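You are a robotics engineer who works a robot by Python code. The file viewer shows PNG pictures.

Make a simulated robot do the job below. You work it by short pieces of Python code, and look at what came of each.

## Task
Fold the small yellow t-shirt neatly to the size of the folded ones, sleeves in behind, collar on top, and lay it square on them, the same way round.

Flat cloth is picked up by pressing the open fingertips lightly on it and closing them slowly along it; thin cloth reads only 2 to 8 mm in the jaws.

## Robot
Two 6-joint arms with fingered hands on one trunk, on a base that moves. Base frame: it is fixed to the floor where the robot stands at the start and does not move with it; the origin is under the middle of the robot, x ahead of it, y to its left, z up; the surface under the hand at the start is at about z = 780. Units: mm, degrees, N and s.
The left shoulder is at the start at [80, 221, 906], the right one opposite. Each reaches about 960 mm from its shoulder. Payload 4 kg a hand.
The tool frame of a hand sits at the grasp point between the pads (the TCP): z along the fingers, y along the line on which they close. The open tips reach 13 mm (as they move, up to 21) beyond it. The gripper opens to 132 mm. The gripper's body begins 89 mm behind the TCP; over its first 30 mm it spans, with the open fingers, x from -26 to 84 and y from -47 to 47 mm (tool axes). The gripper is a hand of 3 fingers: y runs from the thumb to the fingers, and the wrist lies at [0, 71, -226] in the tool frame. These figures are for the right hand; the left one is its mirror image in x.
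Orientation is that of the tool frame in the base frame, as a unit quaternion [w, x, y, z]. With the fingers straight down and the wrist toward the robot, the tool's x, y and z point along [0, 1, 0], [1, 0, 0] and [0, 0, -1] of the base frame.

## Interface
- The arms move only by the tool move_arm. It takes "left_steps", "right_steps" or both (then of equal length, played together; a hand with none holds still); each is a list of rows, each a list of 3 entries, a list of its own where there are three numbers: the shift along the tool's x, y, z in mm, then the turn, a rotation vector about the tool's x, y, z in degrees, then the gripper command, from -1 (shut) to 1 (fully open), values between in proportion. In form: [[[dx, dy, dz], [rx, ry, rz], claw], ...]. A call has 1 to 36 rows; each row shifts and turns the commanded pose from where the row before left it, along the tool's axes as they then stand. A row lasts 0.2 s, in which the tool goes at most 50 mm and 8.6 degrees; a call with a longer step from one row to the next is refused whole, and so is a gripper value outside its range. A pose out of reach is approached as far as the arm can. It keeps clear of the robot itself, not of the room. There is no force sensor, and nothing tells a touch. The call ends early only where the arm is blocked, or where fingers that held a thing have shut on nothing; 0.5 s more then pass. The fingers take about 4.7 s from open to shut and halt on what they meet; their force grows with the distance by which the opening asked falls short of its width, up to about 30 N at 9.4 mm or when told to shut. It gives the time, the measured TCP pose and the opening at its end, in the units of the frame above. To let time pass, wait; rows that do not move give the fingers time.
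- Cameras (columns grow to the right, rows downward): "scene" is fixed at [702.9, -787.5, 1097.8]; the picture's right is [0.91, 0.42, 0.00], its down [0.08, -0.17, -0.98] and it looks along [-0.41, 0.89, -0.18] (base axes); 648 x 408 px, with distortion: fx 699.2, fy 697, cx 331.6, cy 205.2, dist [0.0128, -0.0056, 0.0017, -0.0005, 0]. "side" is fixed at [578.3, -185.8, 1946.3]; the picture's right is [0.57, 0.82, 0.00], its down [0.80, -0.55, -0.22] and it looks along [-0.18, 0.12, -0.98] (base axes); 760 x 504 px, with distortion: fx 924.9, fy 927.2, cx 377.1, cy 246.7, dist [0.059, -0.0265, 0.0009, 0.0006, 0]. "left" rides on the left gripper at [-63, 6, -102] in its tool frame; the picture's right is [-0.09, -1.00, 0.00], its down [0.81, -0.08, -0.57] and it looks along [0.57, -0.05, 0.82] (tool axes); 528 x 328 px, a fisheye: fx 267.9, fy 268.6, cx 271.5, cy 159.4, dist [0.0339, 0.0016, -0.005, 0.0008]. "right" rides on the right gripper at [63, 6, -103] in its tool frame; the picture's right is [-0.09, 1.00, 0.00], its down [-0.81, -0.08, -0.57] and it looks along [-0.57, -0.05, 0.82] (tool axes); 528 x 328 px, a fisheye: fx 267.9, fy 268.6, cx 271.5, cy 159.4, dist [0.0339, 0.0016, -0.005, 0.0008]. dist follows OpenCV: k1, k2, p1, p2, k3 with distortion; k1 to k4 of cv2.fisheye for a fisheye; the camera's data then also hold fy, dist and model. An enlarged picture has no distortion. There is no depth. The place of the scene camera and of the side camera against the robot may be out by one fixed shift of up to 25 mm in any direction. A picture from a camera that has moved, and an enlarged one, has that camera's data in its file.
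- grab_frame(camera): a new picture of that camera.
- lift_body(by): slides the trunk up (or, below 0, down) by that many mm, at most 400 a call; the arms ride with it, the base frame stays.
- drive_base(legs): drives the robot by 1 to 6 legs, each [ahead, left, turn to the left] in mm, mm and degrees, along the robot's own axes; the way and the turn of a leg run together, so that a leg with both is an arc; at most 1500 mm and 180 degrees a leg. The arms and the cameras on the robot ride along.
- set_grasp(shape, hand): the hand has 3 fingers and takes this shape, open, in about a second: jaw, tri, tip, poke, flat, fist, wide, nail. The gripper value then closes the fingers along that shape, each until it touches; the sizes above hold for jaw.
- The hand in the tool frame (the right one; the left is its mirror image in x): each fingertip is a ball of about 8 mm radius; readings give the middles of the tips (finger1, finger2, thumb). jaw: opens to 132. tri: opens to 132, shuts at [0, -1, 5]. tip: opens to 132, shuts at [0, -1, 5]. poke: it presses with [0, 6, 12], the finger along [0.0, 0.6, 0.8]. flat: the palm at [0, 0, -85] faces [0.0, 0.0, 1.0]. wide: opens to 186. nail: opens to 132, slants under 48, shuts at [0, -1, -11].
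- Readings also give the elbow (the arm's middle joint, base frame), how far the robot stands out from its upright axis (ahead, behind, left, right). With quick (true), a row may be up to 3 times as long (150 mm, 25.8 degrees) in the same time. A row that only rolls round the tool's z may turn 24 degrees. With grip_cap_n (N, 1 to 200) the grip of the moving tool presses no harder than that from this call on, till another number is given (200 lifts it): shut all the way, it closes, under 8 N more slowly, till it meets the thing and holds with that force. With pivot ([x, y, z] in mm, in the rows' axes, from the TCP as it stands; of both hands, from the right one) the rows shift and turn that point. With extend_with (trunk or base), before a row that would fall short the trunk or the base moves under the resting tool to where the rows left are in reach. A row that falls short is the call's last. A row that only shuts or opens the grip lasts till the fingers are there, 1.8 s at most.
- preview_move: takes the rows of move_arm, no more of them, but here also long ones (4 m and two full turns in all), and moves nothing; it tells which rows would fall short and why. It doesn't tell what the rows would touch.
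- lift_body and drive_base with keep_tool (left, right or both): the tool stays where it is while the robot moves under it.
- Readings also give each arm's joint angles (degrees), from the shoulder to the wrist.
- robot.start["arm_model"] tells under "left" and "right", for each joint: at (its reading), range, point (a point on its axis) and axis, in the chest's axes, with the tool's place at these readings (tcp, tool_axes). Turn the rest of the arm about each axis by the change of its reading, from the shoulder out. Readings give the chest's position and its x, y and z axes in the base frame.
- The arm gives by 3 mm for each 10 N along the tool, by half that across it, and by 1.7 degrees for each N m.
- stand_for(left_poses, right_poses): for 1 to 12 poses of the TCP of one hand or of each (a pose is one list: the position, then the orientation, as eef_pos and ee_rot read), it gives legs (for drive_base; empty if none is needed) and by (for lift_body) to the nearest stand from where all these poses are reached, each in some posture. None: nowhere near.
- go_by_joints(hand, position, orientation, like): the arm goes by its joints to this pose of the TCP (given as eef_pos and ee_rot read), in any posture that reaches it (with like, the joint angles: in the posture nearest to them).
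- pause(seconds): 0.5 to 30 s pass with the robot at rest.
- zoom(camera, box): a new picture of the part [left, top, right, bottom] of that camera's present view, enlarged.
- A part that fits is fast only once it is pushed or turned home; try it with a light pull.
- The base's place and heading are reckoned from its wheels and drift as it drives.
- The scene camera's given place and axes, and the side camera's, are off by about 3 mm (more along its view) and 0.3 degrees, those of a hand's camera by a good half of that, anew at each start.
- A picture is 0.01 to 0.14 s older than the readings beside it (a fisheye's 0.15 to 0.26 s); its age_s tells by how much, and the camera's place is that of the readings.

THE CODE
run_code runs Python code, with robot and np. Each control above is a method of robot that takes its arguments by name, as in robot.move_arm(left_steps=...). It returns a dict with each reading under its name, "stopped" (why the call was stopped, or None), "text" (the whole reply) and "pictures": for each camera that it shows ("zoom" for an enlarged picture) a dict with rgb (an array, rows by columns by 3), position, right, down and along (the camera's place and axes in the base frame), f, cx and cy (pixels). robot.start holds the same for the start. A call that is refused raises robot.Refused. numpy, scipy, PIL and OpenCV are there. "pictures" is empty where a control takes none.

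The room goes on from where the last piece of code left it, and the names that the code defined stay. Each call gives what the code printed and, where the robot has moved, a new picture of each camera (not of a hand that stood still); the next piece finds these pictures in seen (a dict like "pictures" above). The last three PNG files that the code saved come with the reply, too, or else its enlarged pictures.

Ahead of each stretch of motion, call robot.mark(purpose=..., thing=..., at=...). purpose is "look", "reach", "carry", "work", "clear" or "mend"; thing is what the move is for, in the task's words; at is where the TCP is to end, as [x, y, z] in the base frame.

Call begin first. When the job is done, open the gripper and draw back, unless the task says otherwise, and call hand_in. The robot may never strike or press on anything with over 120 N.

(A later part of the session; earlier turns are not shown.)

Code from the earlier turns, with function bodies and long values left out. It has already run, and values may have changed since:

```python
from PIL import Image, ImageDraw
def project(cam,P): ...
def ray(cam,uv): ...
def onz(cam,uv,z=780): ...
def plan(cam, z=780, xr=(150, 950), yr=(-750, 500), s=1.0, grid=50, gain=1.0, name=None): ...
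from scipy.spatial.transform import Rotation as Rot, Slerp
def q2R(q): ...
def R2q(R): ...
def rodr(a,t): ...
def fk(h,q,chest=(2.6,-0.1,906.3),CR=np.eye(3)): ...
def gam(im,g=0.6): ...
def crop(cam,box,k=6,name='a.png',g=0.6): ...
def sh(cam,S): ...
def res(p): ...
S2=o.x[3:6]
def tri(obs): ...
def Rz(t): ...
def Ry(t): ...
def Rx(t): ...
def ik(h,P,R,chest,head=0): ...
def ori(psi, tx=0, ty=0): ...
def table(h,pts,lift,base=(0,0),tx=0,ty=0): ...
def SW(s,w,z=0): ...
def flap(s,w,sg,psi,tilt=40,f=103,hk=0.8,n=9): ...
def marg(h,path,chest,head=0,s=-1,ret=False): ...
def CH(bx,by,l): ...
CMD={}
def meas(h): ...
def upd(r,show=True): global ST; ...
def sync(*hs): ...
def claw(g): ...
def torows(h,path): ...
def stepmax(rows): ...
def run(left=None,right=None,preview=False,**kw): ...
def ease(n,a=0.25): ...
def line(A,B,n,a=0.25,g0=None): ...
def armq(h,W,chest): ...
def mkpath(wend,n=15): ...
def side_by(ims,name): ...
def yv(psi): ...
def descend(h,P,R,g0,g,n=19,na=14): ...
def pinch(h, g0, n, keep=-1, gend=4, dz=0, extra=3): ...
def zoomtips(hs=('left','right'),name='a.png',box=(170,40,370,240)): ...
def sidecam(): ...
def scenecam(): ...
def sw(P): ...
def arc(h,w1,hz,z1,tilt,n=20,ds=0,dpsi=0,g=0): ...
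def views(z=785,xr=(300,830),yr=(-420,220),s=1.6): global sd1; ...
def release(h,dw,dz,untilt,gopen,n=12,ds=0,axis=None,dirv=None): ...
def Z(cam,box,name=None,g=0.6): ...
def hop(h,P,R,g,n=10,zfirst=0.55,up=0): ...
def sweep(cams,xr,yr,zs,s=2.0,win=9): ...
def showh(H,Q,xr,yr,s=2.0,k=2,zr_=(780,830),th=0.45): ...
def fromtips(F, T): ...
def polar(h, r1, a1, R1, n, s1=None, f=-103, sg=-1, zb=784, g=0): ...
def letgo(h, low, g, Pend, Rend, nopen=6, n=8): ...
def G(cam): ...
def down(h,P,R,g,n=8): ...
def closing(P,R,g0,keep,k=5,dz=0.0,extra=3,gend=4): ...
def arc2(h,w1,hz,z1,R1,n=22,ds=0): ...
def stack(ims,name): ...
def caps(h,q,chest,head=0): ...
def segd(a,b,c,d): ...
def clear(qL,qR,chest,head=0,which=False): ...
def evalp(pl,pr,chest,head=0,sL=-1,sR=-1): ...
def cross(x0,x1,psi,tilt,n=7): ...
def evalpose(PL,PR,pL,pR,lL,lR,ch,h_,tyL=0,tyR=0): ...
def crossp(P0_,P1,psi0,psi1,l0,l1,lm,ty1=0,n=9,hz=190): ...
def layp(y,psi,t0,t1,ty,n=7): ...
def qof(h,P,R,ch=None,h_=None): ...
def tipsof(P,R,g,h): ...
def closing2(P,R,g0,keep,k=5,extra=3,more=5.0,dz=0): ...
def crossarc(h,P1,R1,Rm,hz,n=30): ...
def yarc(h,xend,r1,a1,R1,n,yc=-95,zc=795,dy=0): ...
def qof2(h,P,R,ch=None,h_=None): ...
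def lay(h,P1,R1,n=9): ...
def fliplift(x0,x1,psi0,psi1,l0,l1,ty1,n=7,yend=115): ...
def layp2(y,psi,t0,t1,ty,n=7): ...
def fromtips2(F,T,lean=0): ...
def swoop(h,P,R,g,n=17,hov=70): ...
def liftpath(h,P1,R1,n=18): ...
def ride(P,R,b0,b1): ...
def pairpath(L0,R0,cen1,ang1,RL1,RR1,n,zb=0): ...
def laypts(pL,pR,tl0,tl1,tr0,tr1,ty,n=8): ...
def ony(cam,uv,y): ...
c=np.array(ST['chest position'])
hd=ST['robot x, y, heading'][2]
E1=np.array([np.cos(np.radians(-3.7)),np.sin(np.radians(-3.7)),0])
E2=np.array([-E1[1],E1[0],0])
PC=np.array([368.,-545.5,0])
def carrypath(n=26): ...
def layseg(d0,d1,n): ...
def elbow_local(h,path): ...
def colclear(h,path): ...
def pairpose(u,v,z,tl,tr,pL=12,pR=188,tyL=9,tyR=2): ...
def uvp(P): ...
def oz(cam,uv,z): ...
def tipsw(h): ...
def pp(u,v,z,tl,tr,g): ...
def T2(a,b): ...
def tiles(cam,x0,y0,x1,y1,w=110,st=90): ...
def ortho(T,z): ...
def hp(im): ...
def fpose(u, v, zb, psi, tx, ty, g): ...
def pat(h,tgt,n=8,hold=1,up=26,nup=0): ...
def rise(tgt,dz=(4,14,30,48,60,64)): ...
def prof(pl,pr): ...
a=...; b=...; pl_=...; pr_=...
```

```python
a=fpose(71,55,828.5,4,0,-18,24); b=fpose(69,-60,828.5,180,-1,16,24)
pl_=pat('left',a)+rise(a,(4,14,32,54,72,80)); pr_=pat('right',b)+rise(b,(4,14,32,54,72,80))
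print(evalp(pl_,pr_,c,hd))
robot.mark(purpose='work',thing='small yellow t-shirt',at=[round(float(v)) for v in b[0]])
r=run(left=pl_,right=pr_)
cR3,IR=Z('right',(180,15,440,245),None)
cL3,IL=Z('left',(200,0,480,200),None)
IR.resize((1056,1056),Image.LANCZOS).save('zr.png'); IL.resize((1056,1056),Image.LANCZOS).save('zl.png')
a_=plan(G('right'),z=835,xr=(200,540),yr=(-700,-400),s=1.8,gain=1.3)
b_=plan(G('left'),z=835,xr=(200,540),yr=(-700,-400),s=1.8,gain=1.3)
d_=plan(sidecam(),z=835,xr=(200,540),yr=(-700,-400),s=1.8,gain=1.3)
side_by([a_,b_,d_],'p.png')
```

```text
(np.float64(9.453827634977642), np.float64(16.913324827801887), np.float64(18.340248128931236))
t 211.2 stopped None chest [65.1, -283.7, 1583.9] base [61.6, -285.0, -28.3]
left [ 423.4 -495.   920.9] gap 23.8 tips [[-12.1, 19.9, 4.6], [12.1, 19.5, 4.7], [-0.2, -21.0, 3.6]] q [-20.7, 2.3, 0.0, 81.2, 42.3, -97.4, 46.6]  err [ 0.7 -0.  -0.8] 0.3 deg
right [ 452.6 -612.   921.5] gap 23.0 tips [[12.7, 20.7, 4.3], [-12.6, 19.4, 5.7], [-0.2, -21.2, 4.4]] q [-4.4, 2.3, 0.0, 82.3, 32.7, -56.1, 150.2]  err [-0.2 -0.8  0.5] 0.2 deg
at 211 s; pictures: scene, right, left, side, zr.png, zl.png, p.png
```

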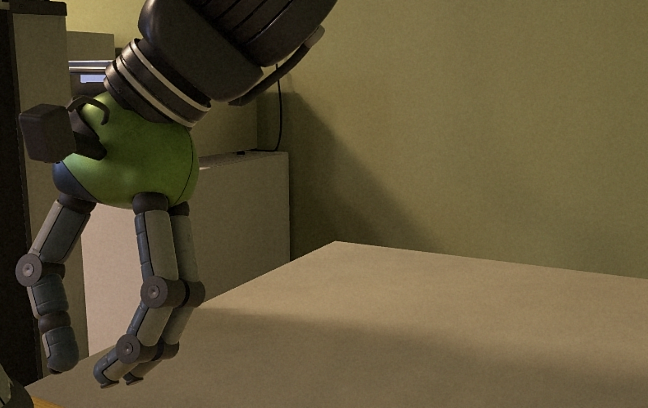

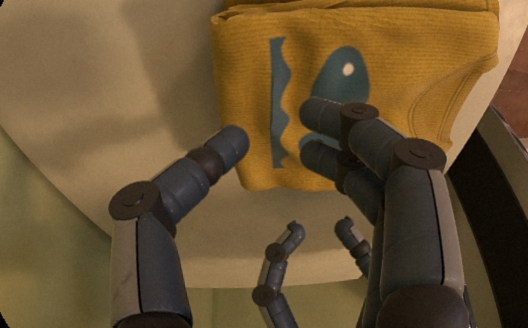

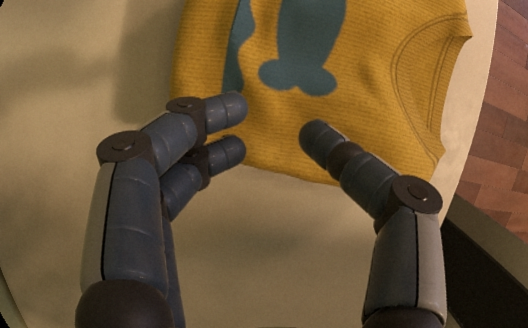

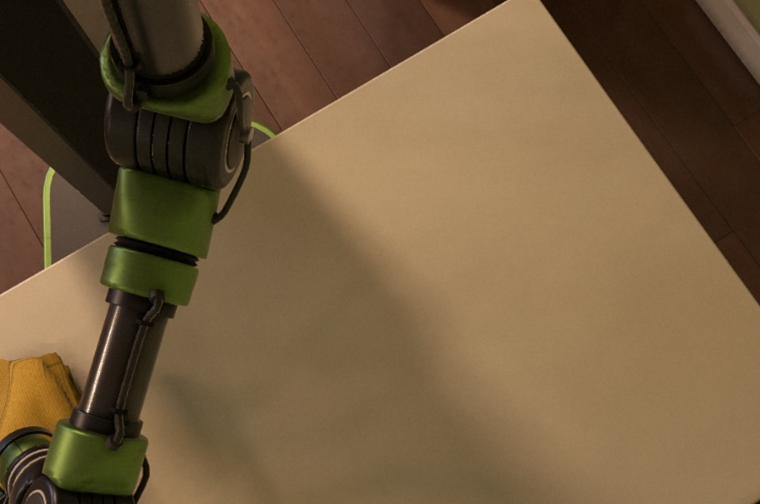

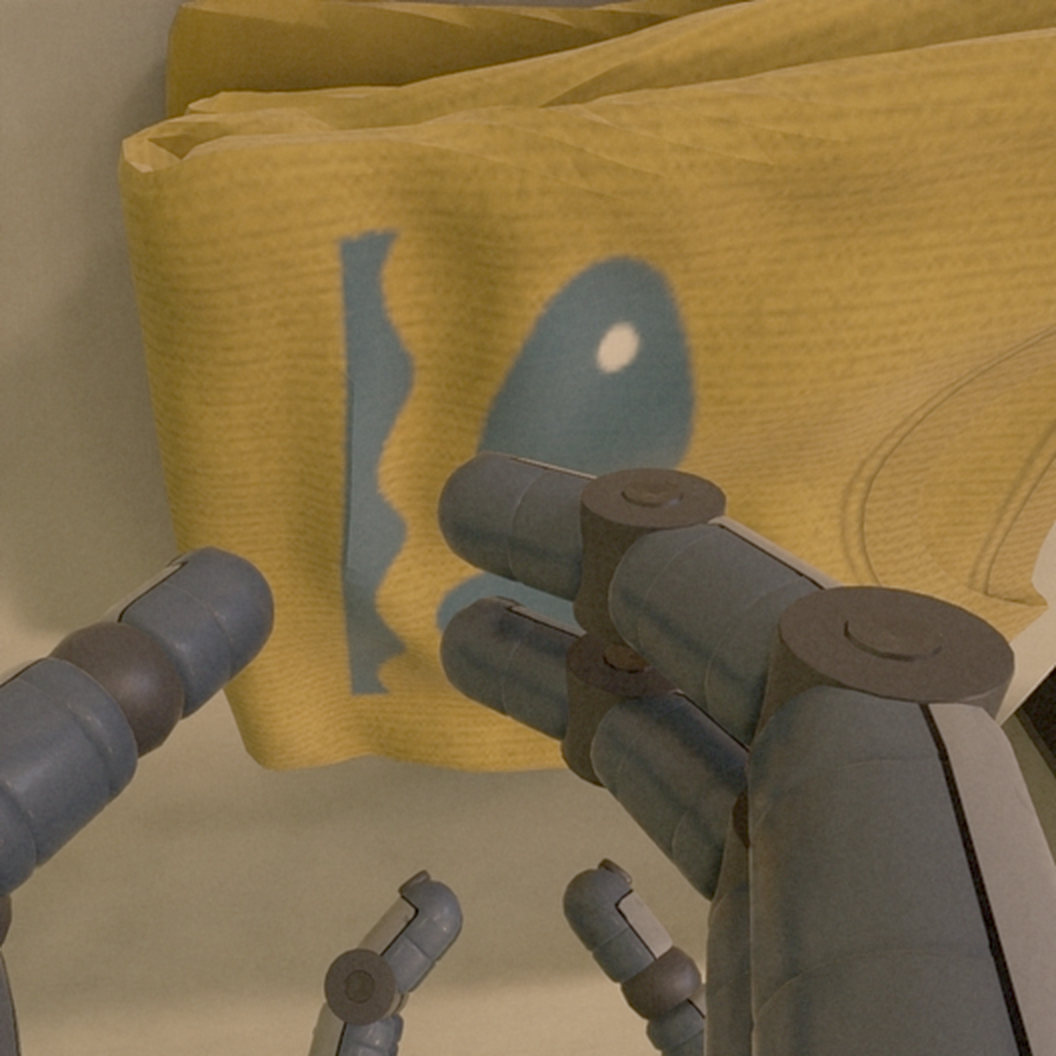

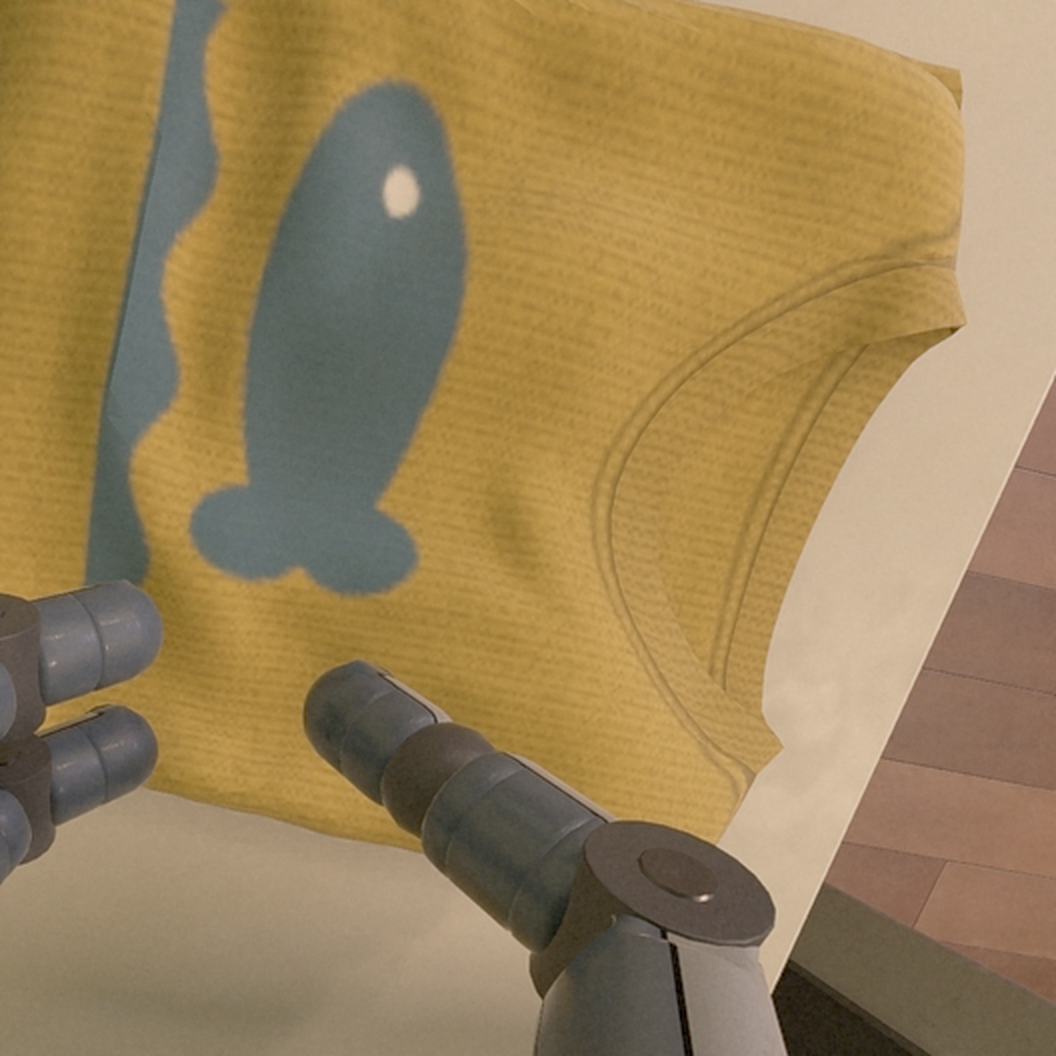

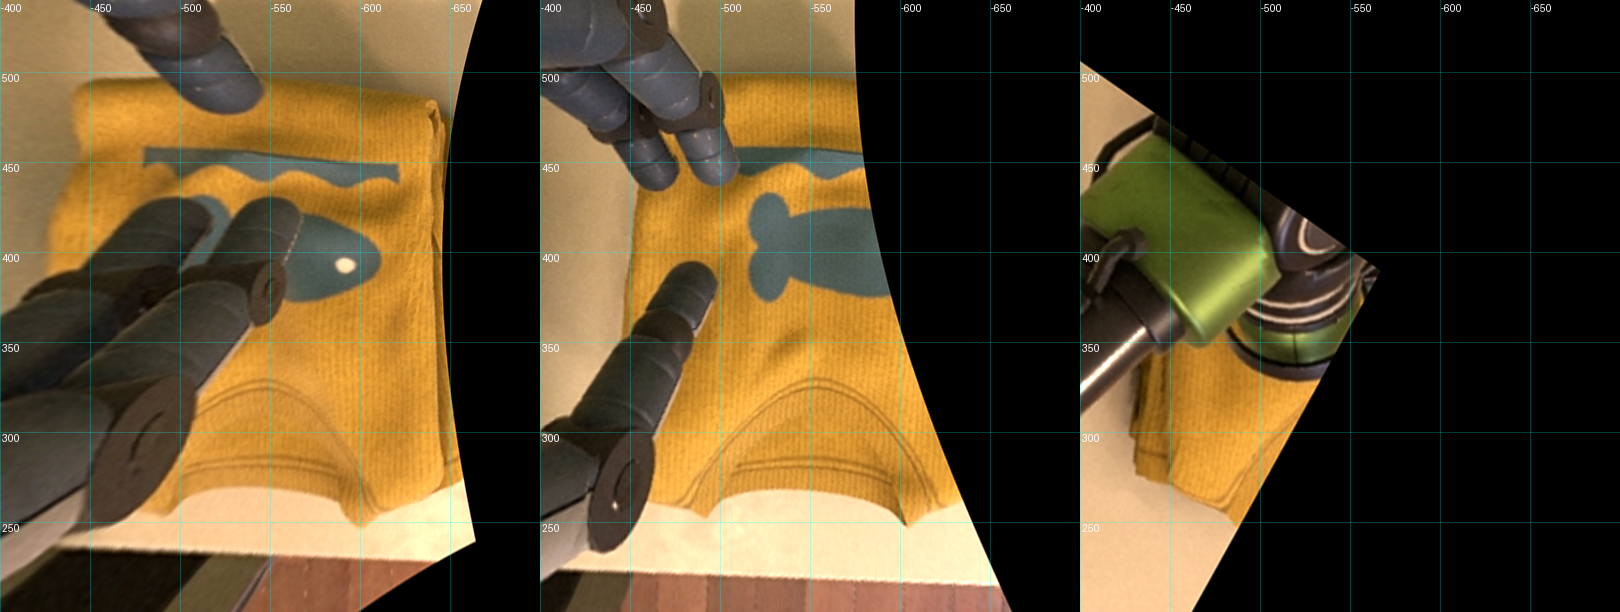

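```python
def T3(a,b): 
    p,e=tri([(cR3,(a[0]/2,a[1]/2)),(cL3,(b[0]/2,b[1]/2))]); return np.round(p,1),e,uvp(p)
print('eye',T3((618,347),(401,191)))
print('nose',T3((622,257),(392,80)))
print('bump R',T3((413,370),(218,160)))
print('dip',T3((378,470),(164,275)))
print('bump mid',T3((406,530),(178,375)))
print('dip2',T3((375,595),(131,470)))
print('tail lobe',T3((437,620),(189,530)))
print('neck L',T3((1046,606),(782,745)))
print('collar',T3((863,515),(610,495)))
cR4,IR=Z('right',(330,0,528,200),None)
cL4,IL=Z('left',(330,0,500,190),None)
IR.resize((1056,1056),Image.LANCZOS).save('zr.png'); IL.resize((1056,1056),Image.LANCZOS).save('zl.png')
```

```text
eye (array([ 397. , -600.6,  849.3]), [np.float64(0.1), np.float64(0.1)], array([ 32.5, -53.1, 849.3]))
nose (array([ 401.4, -619.1,  850.5]), [np.float64(2.0), np.float64(2.0)], array([ 38.1, -71.3, 850.5]))
bump R (array([ 436.7, -599.7,  848.4]), [np.float64(0.1), np.float64(0.1)], array([ 72.1, -49.6, 848.4]))
dip (array([ 445.2, -576.6,  849.2]), [np.float64(0.2), np.float64(0.2)], array([ 79. , -26. , 849.2]))
bump mid (array([ 439.6, -557.7,  848.5]), [np.float64(0.1), np.float64(0.1)], array([ 72.3,  -7.6, 848.5]))
dip2 (array([ 448.1, -536.1,  847.8]), [np.float64(0.0), np.float64(0.0)], array([ 79.3,  14.5, 847.8]))
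tail lobe (array([ 432.6, -524.9,  848.2]), [np.float64(0.1), np.float64(0.1)], array([ 63.2,  24.7, 848.2]))
neck L (array([ 253.5, -492. ,  836. ]), [np.float64(0.4), np.float64(0.4)], array([-117.7,   46. ,  836. ]))
collar (array([ 331.8, -548.6,  848.7]), [np.float64(0.2), np.float64(0.2)], array([-35.9,  -5.5, 848.7]))
at 211 s; pictures: zr.png, zl.png
```

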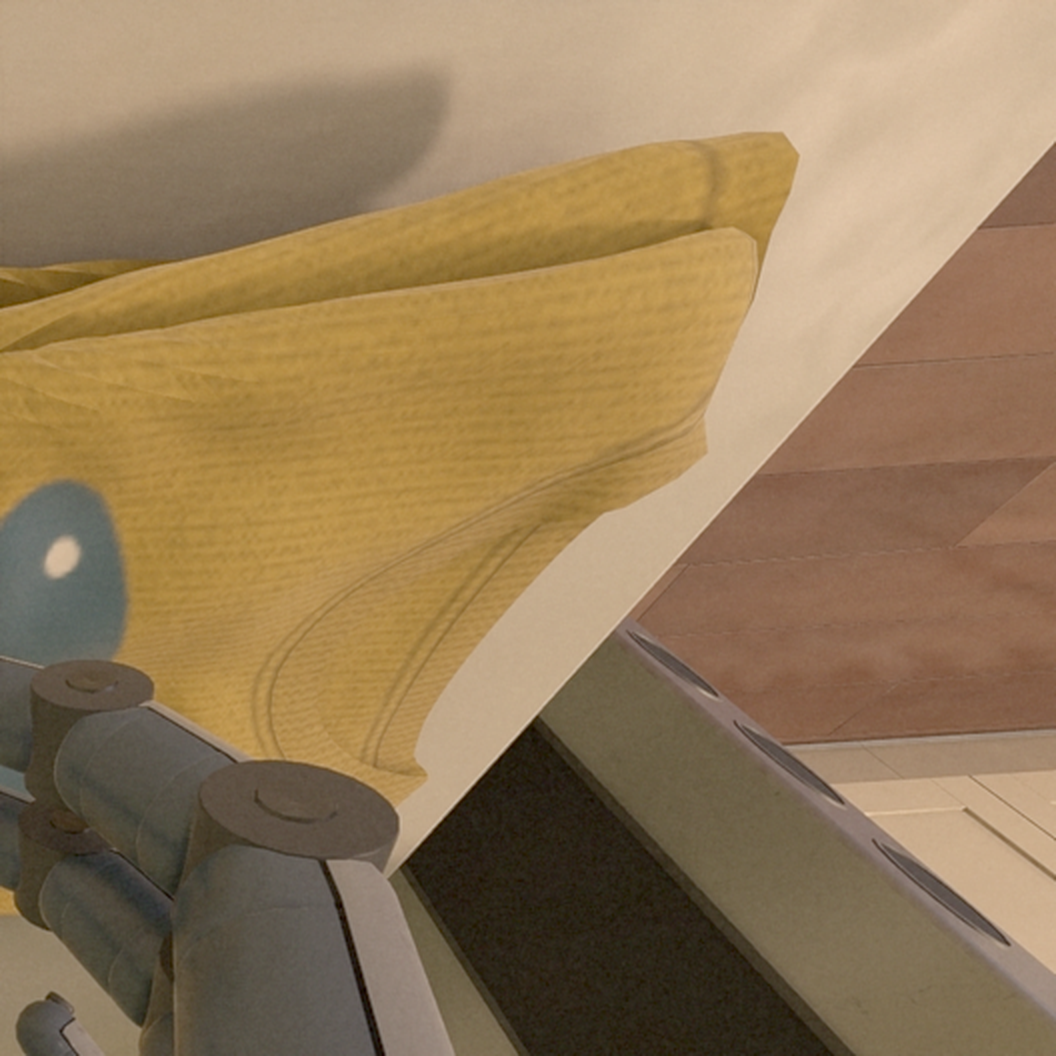

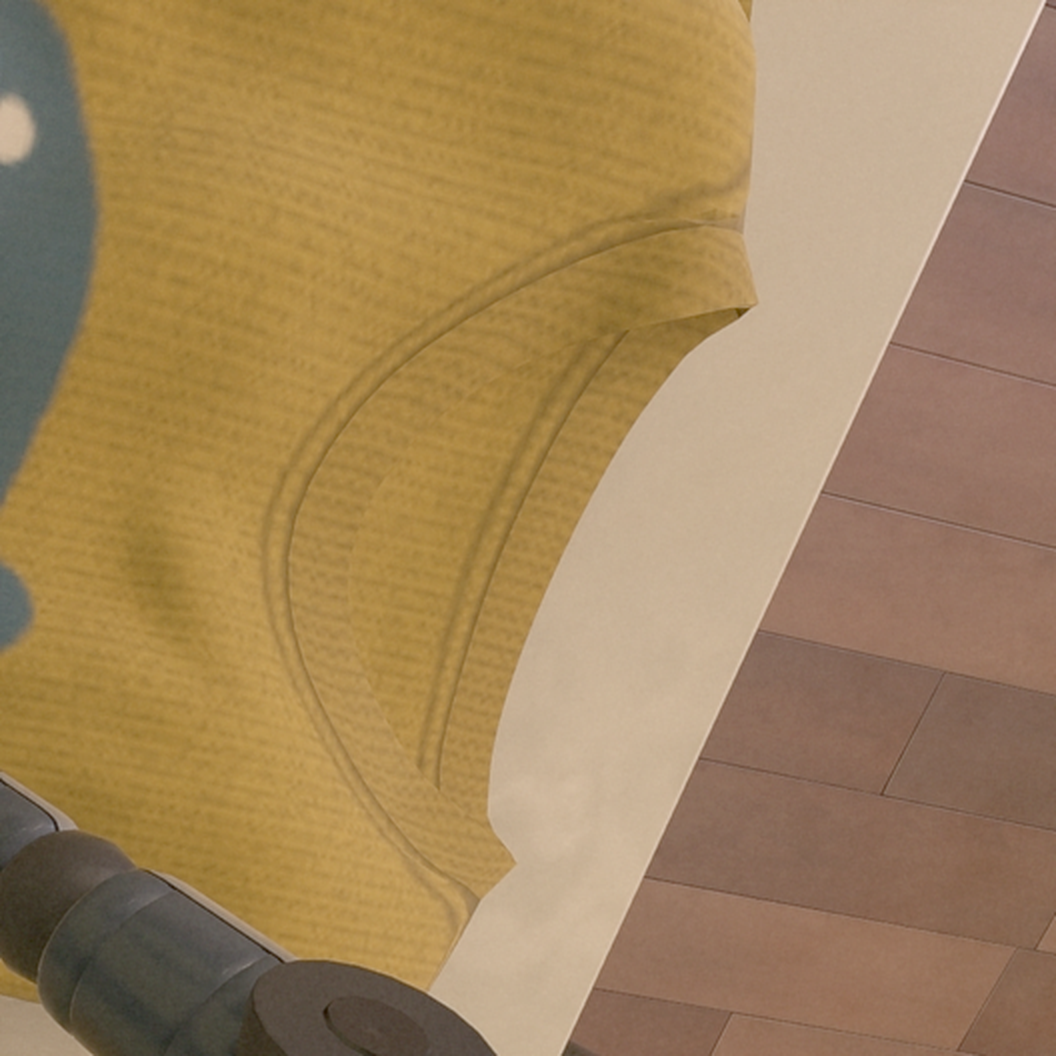

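```python
p,e=tri([(cR4,(790/2,138/2)),(cL3,(960/2,72/2))]); print('hem R',p,e,uvp(p))
p,e=tri([(cR4,(707/2,452/2)),(cL4,(758/2,303/2))]); print('neck R',p,e,uvp(p))
p,e=tri([(cR4,(427/2,775/2)),(cL4,(516/2,861/2))]); print('neck L',p,e,uvp(p))
best=[]
for PL,PR,tr,ty in [((420,-330,1040),(420,-720,1040),-12,10),((420,-330,1040),(380,-730,1040),-12,10),((420,-330,1040),(380,-730,1040),-5,14),((420,-330,1040),(420,-720,1040),-1,16)]:
    pl_=hop('left',PL,ori(0,0,-12),132,n=14); pr_=hop('right',PR,ori(180,tr,ty),132,n=14)
    print(PL,PR,tr,ty,evalp(pl_,pr_,c,hd),colclear('right',[p[:2] for p in pr_]),colclear('left',[p[:2] for p in pl_]))
```

```text
hem R [ 265.5 -656.3  826.1] [np.float64(1.4), np.float64(1.4)] [ -95.2 -117.2  826.1]
neck R [ 248.8 -602.7  837.9] [np.float64(0.2), np.float64(0.2)] [-115.3  -64.8  837.9]
neck L [ 252.4 -491.8  835.1] [np.float64(0.6), np.float64(0.6)] [-118.8   46.1  835.1]
(420, -330, 1040) (420, -720, 1040) -12 10 (np.float64(-14.62123143464413), None, None) 241.1912453961117 158.25825557520423
(420, -330, 1040) (380, -730, 1040) -12 10 (np.float64(-14.62123143464413), None, None) 239.89914270607602 158.25825557520423
(420, -330, 1040) (380, -730, 1040) -5 14 (np.float64(-14.62123143464413), None, None) 236.95730092393794 158.25825557520423
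(420, -330, 1040) (420, -720, 1040) -1 16 (np.float64(-14.62123143464413), None, None) 237.98420533007632 158.25825557520423
at 211 s; pictures: none, as the robot has not moved
```

```python
for PL in [(420,-340,1010),(450,-350,1010),(400,-380,1020),(480,-330,1000)]:
    for tx,ty in [(0,-18),(10,-22),(15,-30),(5,-30)]:
        pl_=hop('left',PL,ori(4,tx,ty),132,n=14)
        print(PL,tx,ty,round(float(marg('left',[p[:2] for p in pl_],c,hd)),1))
for PR in [(420,-720,1020),(380,-730,1020)]:
    for tx,ty in [(-1,16),(0,5),(8,10),(-10,10)]:
        pr_=hop('right',PR,ori(180,tx,ty),132,n=14)
        print(PR,tx,ty,round(float(marg('right',[p[:2] for p in pr_],c,hd)),1),round(colclear('right',[p[:2] for p in pr_])))
```

```text
(420, -340, 1010) 0 -18 -6.6
(420, -340, 1010) 10 -22 3.9
(420, -340, 1010) 15 -30 11.2
(420, -340, 1010) 5 -30 0.1
(450, -350, 1010) 0 -18 -7.7
(450, -350, 1010) 10 -22 2.2
(450, -350, 1010) 15 -30 9.3
(450, -350, 1010) 5 -30 -1.0
(400, -380, 1020) 0 -18 -2.1
(400, -380, 1020) 10 -22 8.2
(400, -380, 1020) 15 -30 13.4
(400, -380, 1020) 5 -30 5.9
(480, -330, 1000) 0 -18 -9.8
(480, -330, 1000) 10 -22 -0.4
(480, -330, 1000) 15 -30 6.0
(480, -330, 1000) 5 -30 -3.9
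(420, -720, 1020) -1 16 19.1 239
(420, -720, 1020) 0 5 18.4 232
(420, -720, 1020) 8 10 20.3 224
(420, -720, 1020) -10 10 16.8 241
(380, -730, 1020) -1 16 19.7 234
(380, -730, 1020) 0 5 19.1 217
(380, -730, 1020) 8 10 20.7 206
(380, -730, 1020) -10 10 17.7 239
at 211 s; pictures: none, as the robot has not moved
```

```python
PLe=(440,-340,1015); PRe=(390,-730,1020)
pl_=hop('left',PLe,ori(4,20,-28),132,n=14); pr_=hop('right',PRe,ori(180,-1,12),132,n=14)
m=evalp(pl_,pr_,c,hd); print(m)
pv=robot.preview_move(left_steps=torows('left',pl_),right_steps=torows('right',pr_)); print(pv['text'])
if m[2] is not None and min(m)>8 and 'every row is in reach' in pv['text']:
    robot.mark(purpose='clear',thing='small yellow t-shirt',at=list(PRe))
    pl_+= [pl_[-1]]*2; pr_+=[pr_[-1]]*2
    r=run(left=pl_,right=pr_)
    cS,_=Z('side',(0,320,200,504),'zs.png')
    cR5,IR=Z('right',(170,10,430,240),None); IR.resize((1056,1056),Image.LANCZOS).save('zr.png')
    a_=plan(cR5,z=835,xr=(200,540),yr=(-700,-400),s=1.8,gain=1.3)
    d_=plan(sh(cS,S2),z=835,xr=(200,540),yr=(-700,-400),s=1.8,gain=1.3)
    side_by([a_,d_],'p.png')
```

```text
(np.float64(13.10802241064907), np.float64(19.34351830101639), np.float64(29.06394143249716))
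every row is in reach
left fingertips at the last pose, as now bent (base frame): [[460.0, -350.0, 1022.0], [461.0, -329.0, 1011.0], [421.0, -345.0, 1005.0]]
right fingertips at the last pose, as now bent (base frame): [[370.0, -741.0, 1013.0], [370.0, -718.0, 1017.0], [411.0, -730.0, 1016.0]]
t 214.7 stopped None chest [64.0, -283.0, 1583.9] base [61.5, -285.0, -28.3]
left [ 440.2 -340.3 1014.7] gap 132.0 tips [[-12.3, 73.9, 5.6], [11.4, 74.8, 4.9], [0.1, -76.2, 5.1]] q [1.1, -25.3, 0.0, 120.6, 34.6, -100.7, 25.8]  err [ 0.2 -0.3 -0.3] 0.1 deg
right [ 389.8 -730.7 1020.6] gap 131.8 tips [[11.2, 73.4, 5.7], [-11.8, 74.3, 5.3], [0.0, -75.5, 4.1]] q [13.2, 2.1, 0.0, 99.7, 33.1, -78.3, 142.8]  err [-0.2 -0.7  0.6] 0.3 deg
at 215 s; pictures: scene, right, left, side, zs.png, zr.png, p.png
```

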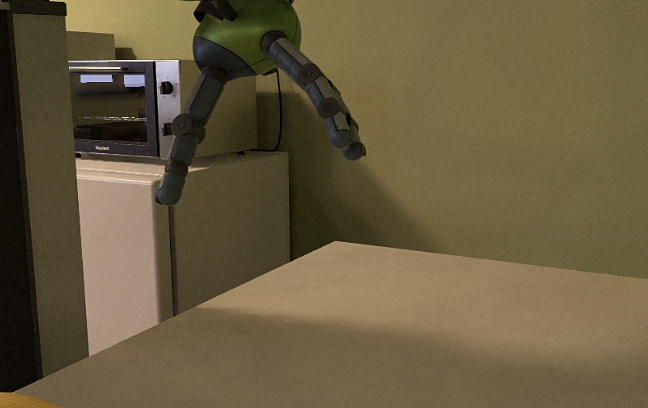

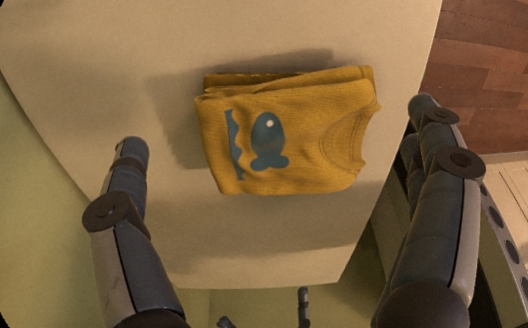

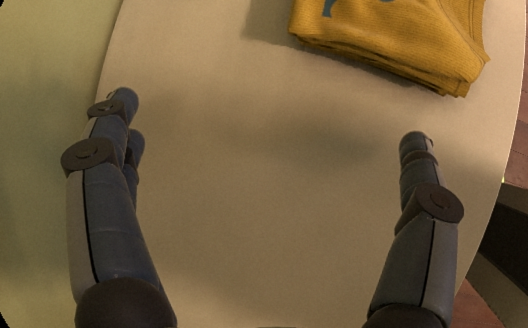

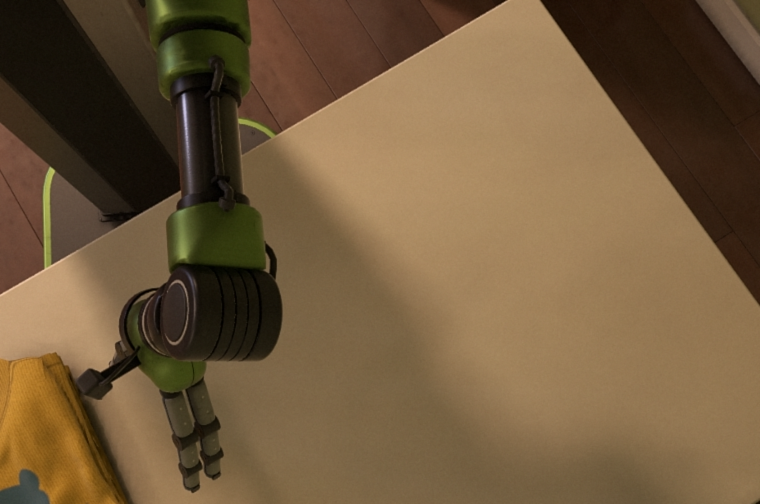

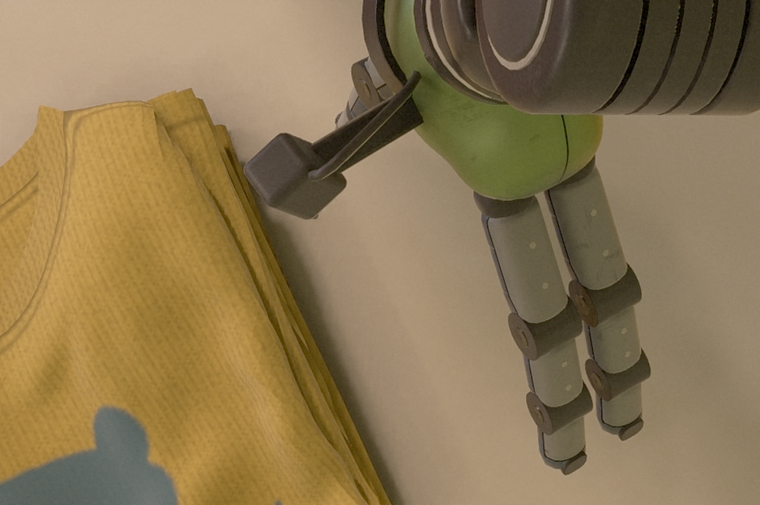

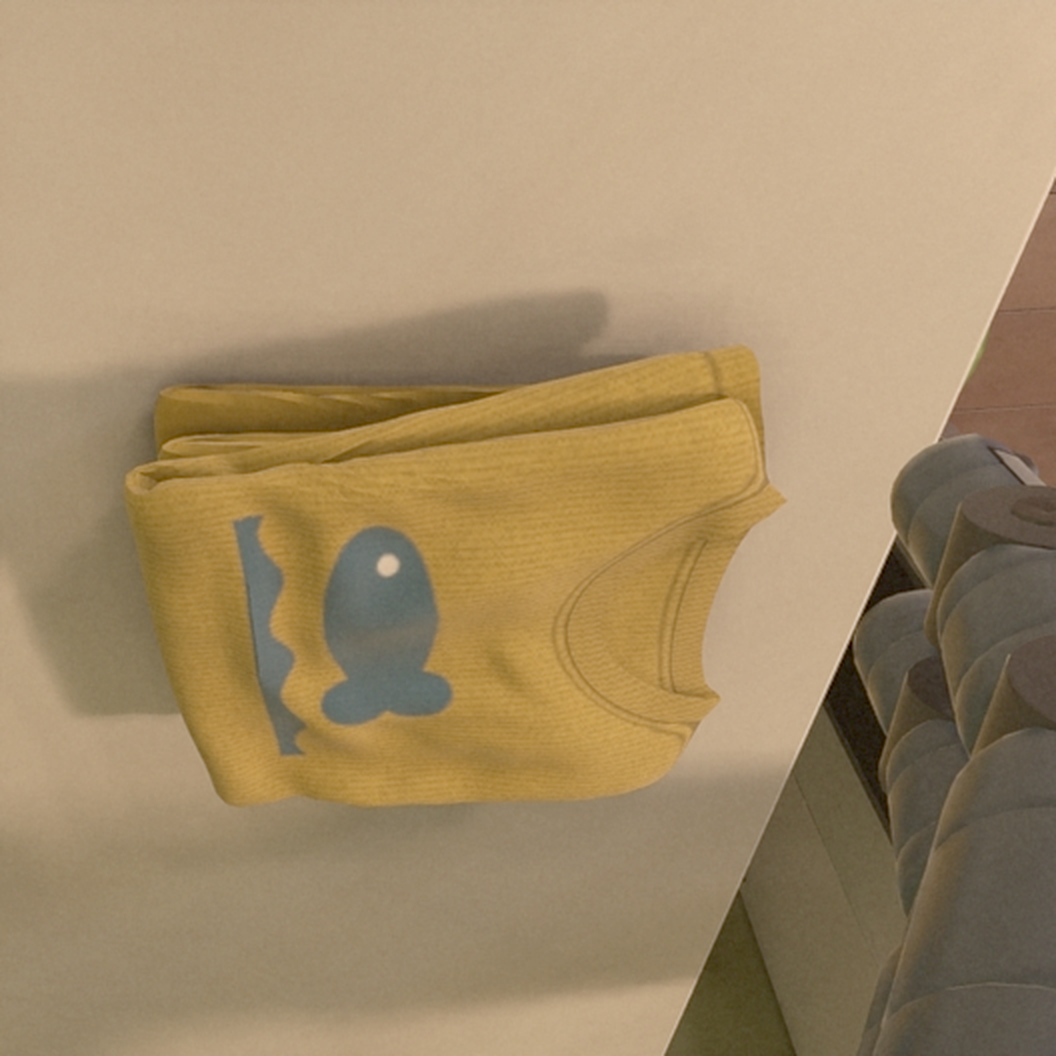

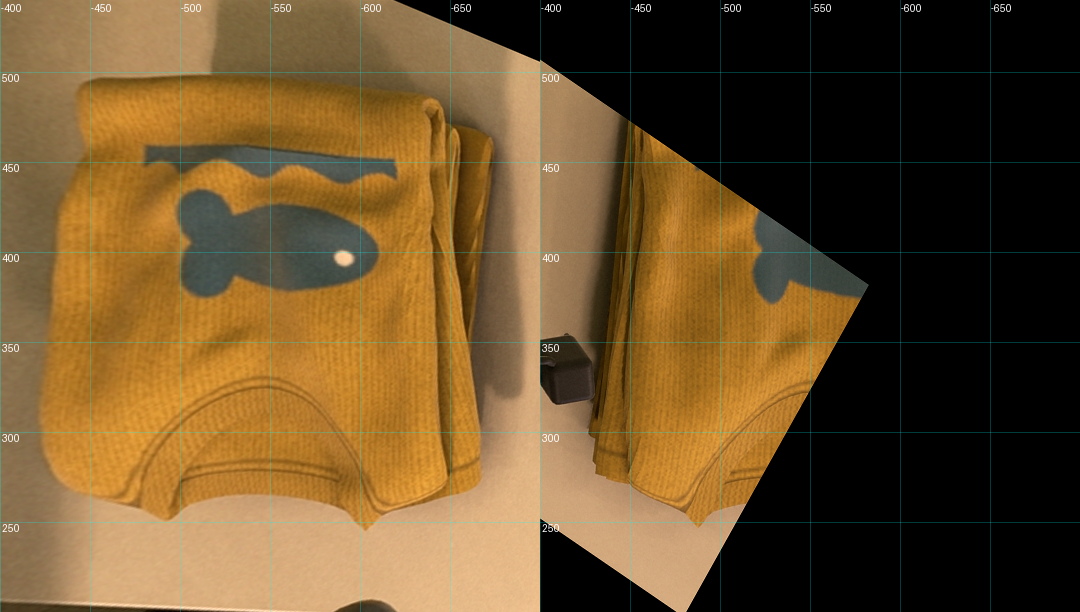

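```python
cL5,IL=Z('left',(280,0,500,110),None); IL.resize((1056,1056),Image.LANCZOS).save('zl.png')
```

```text
at 215 s; pictures: zl.png
```

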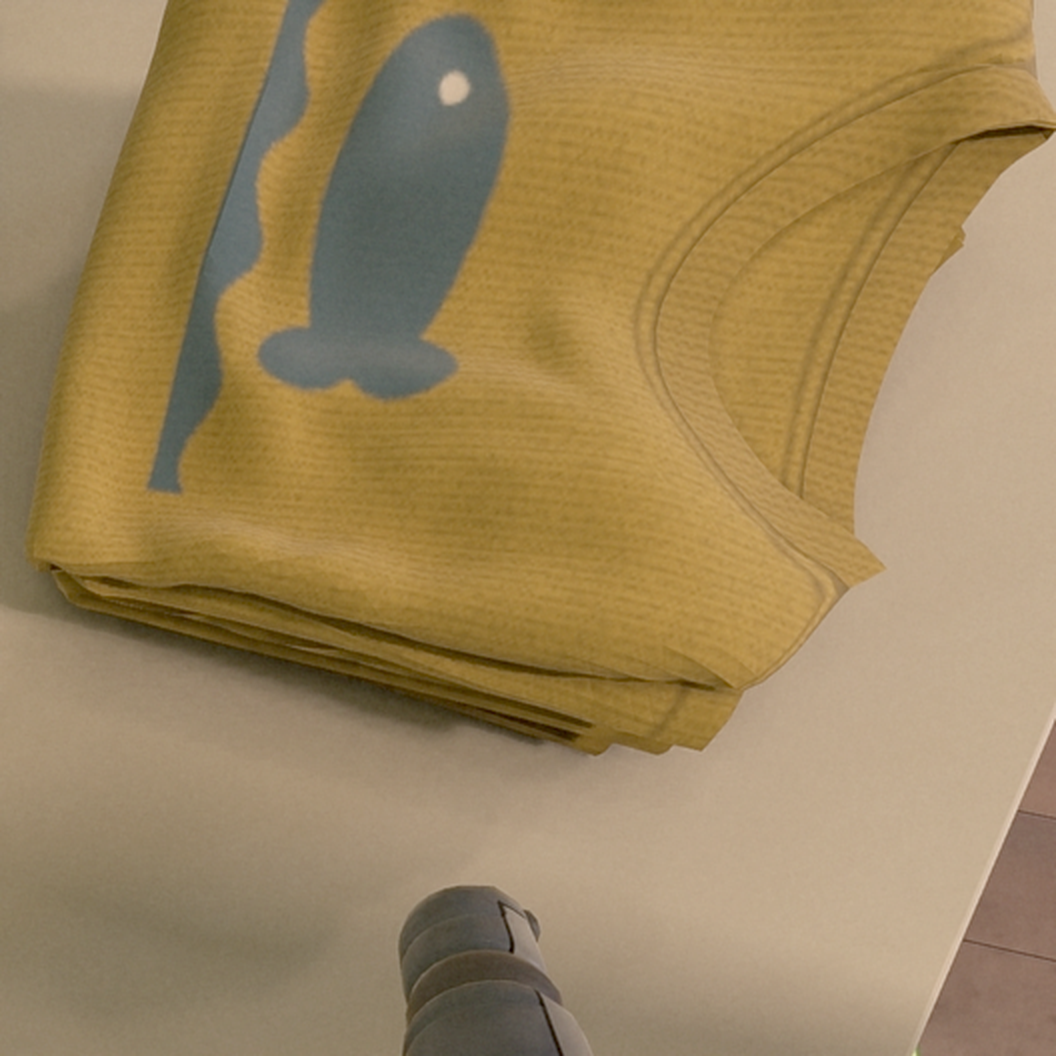

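Request:
hand_in()

```text
Handed in.
```

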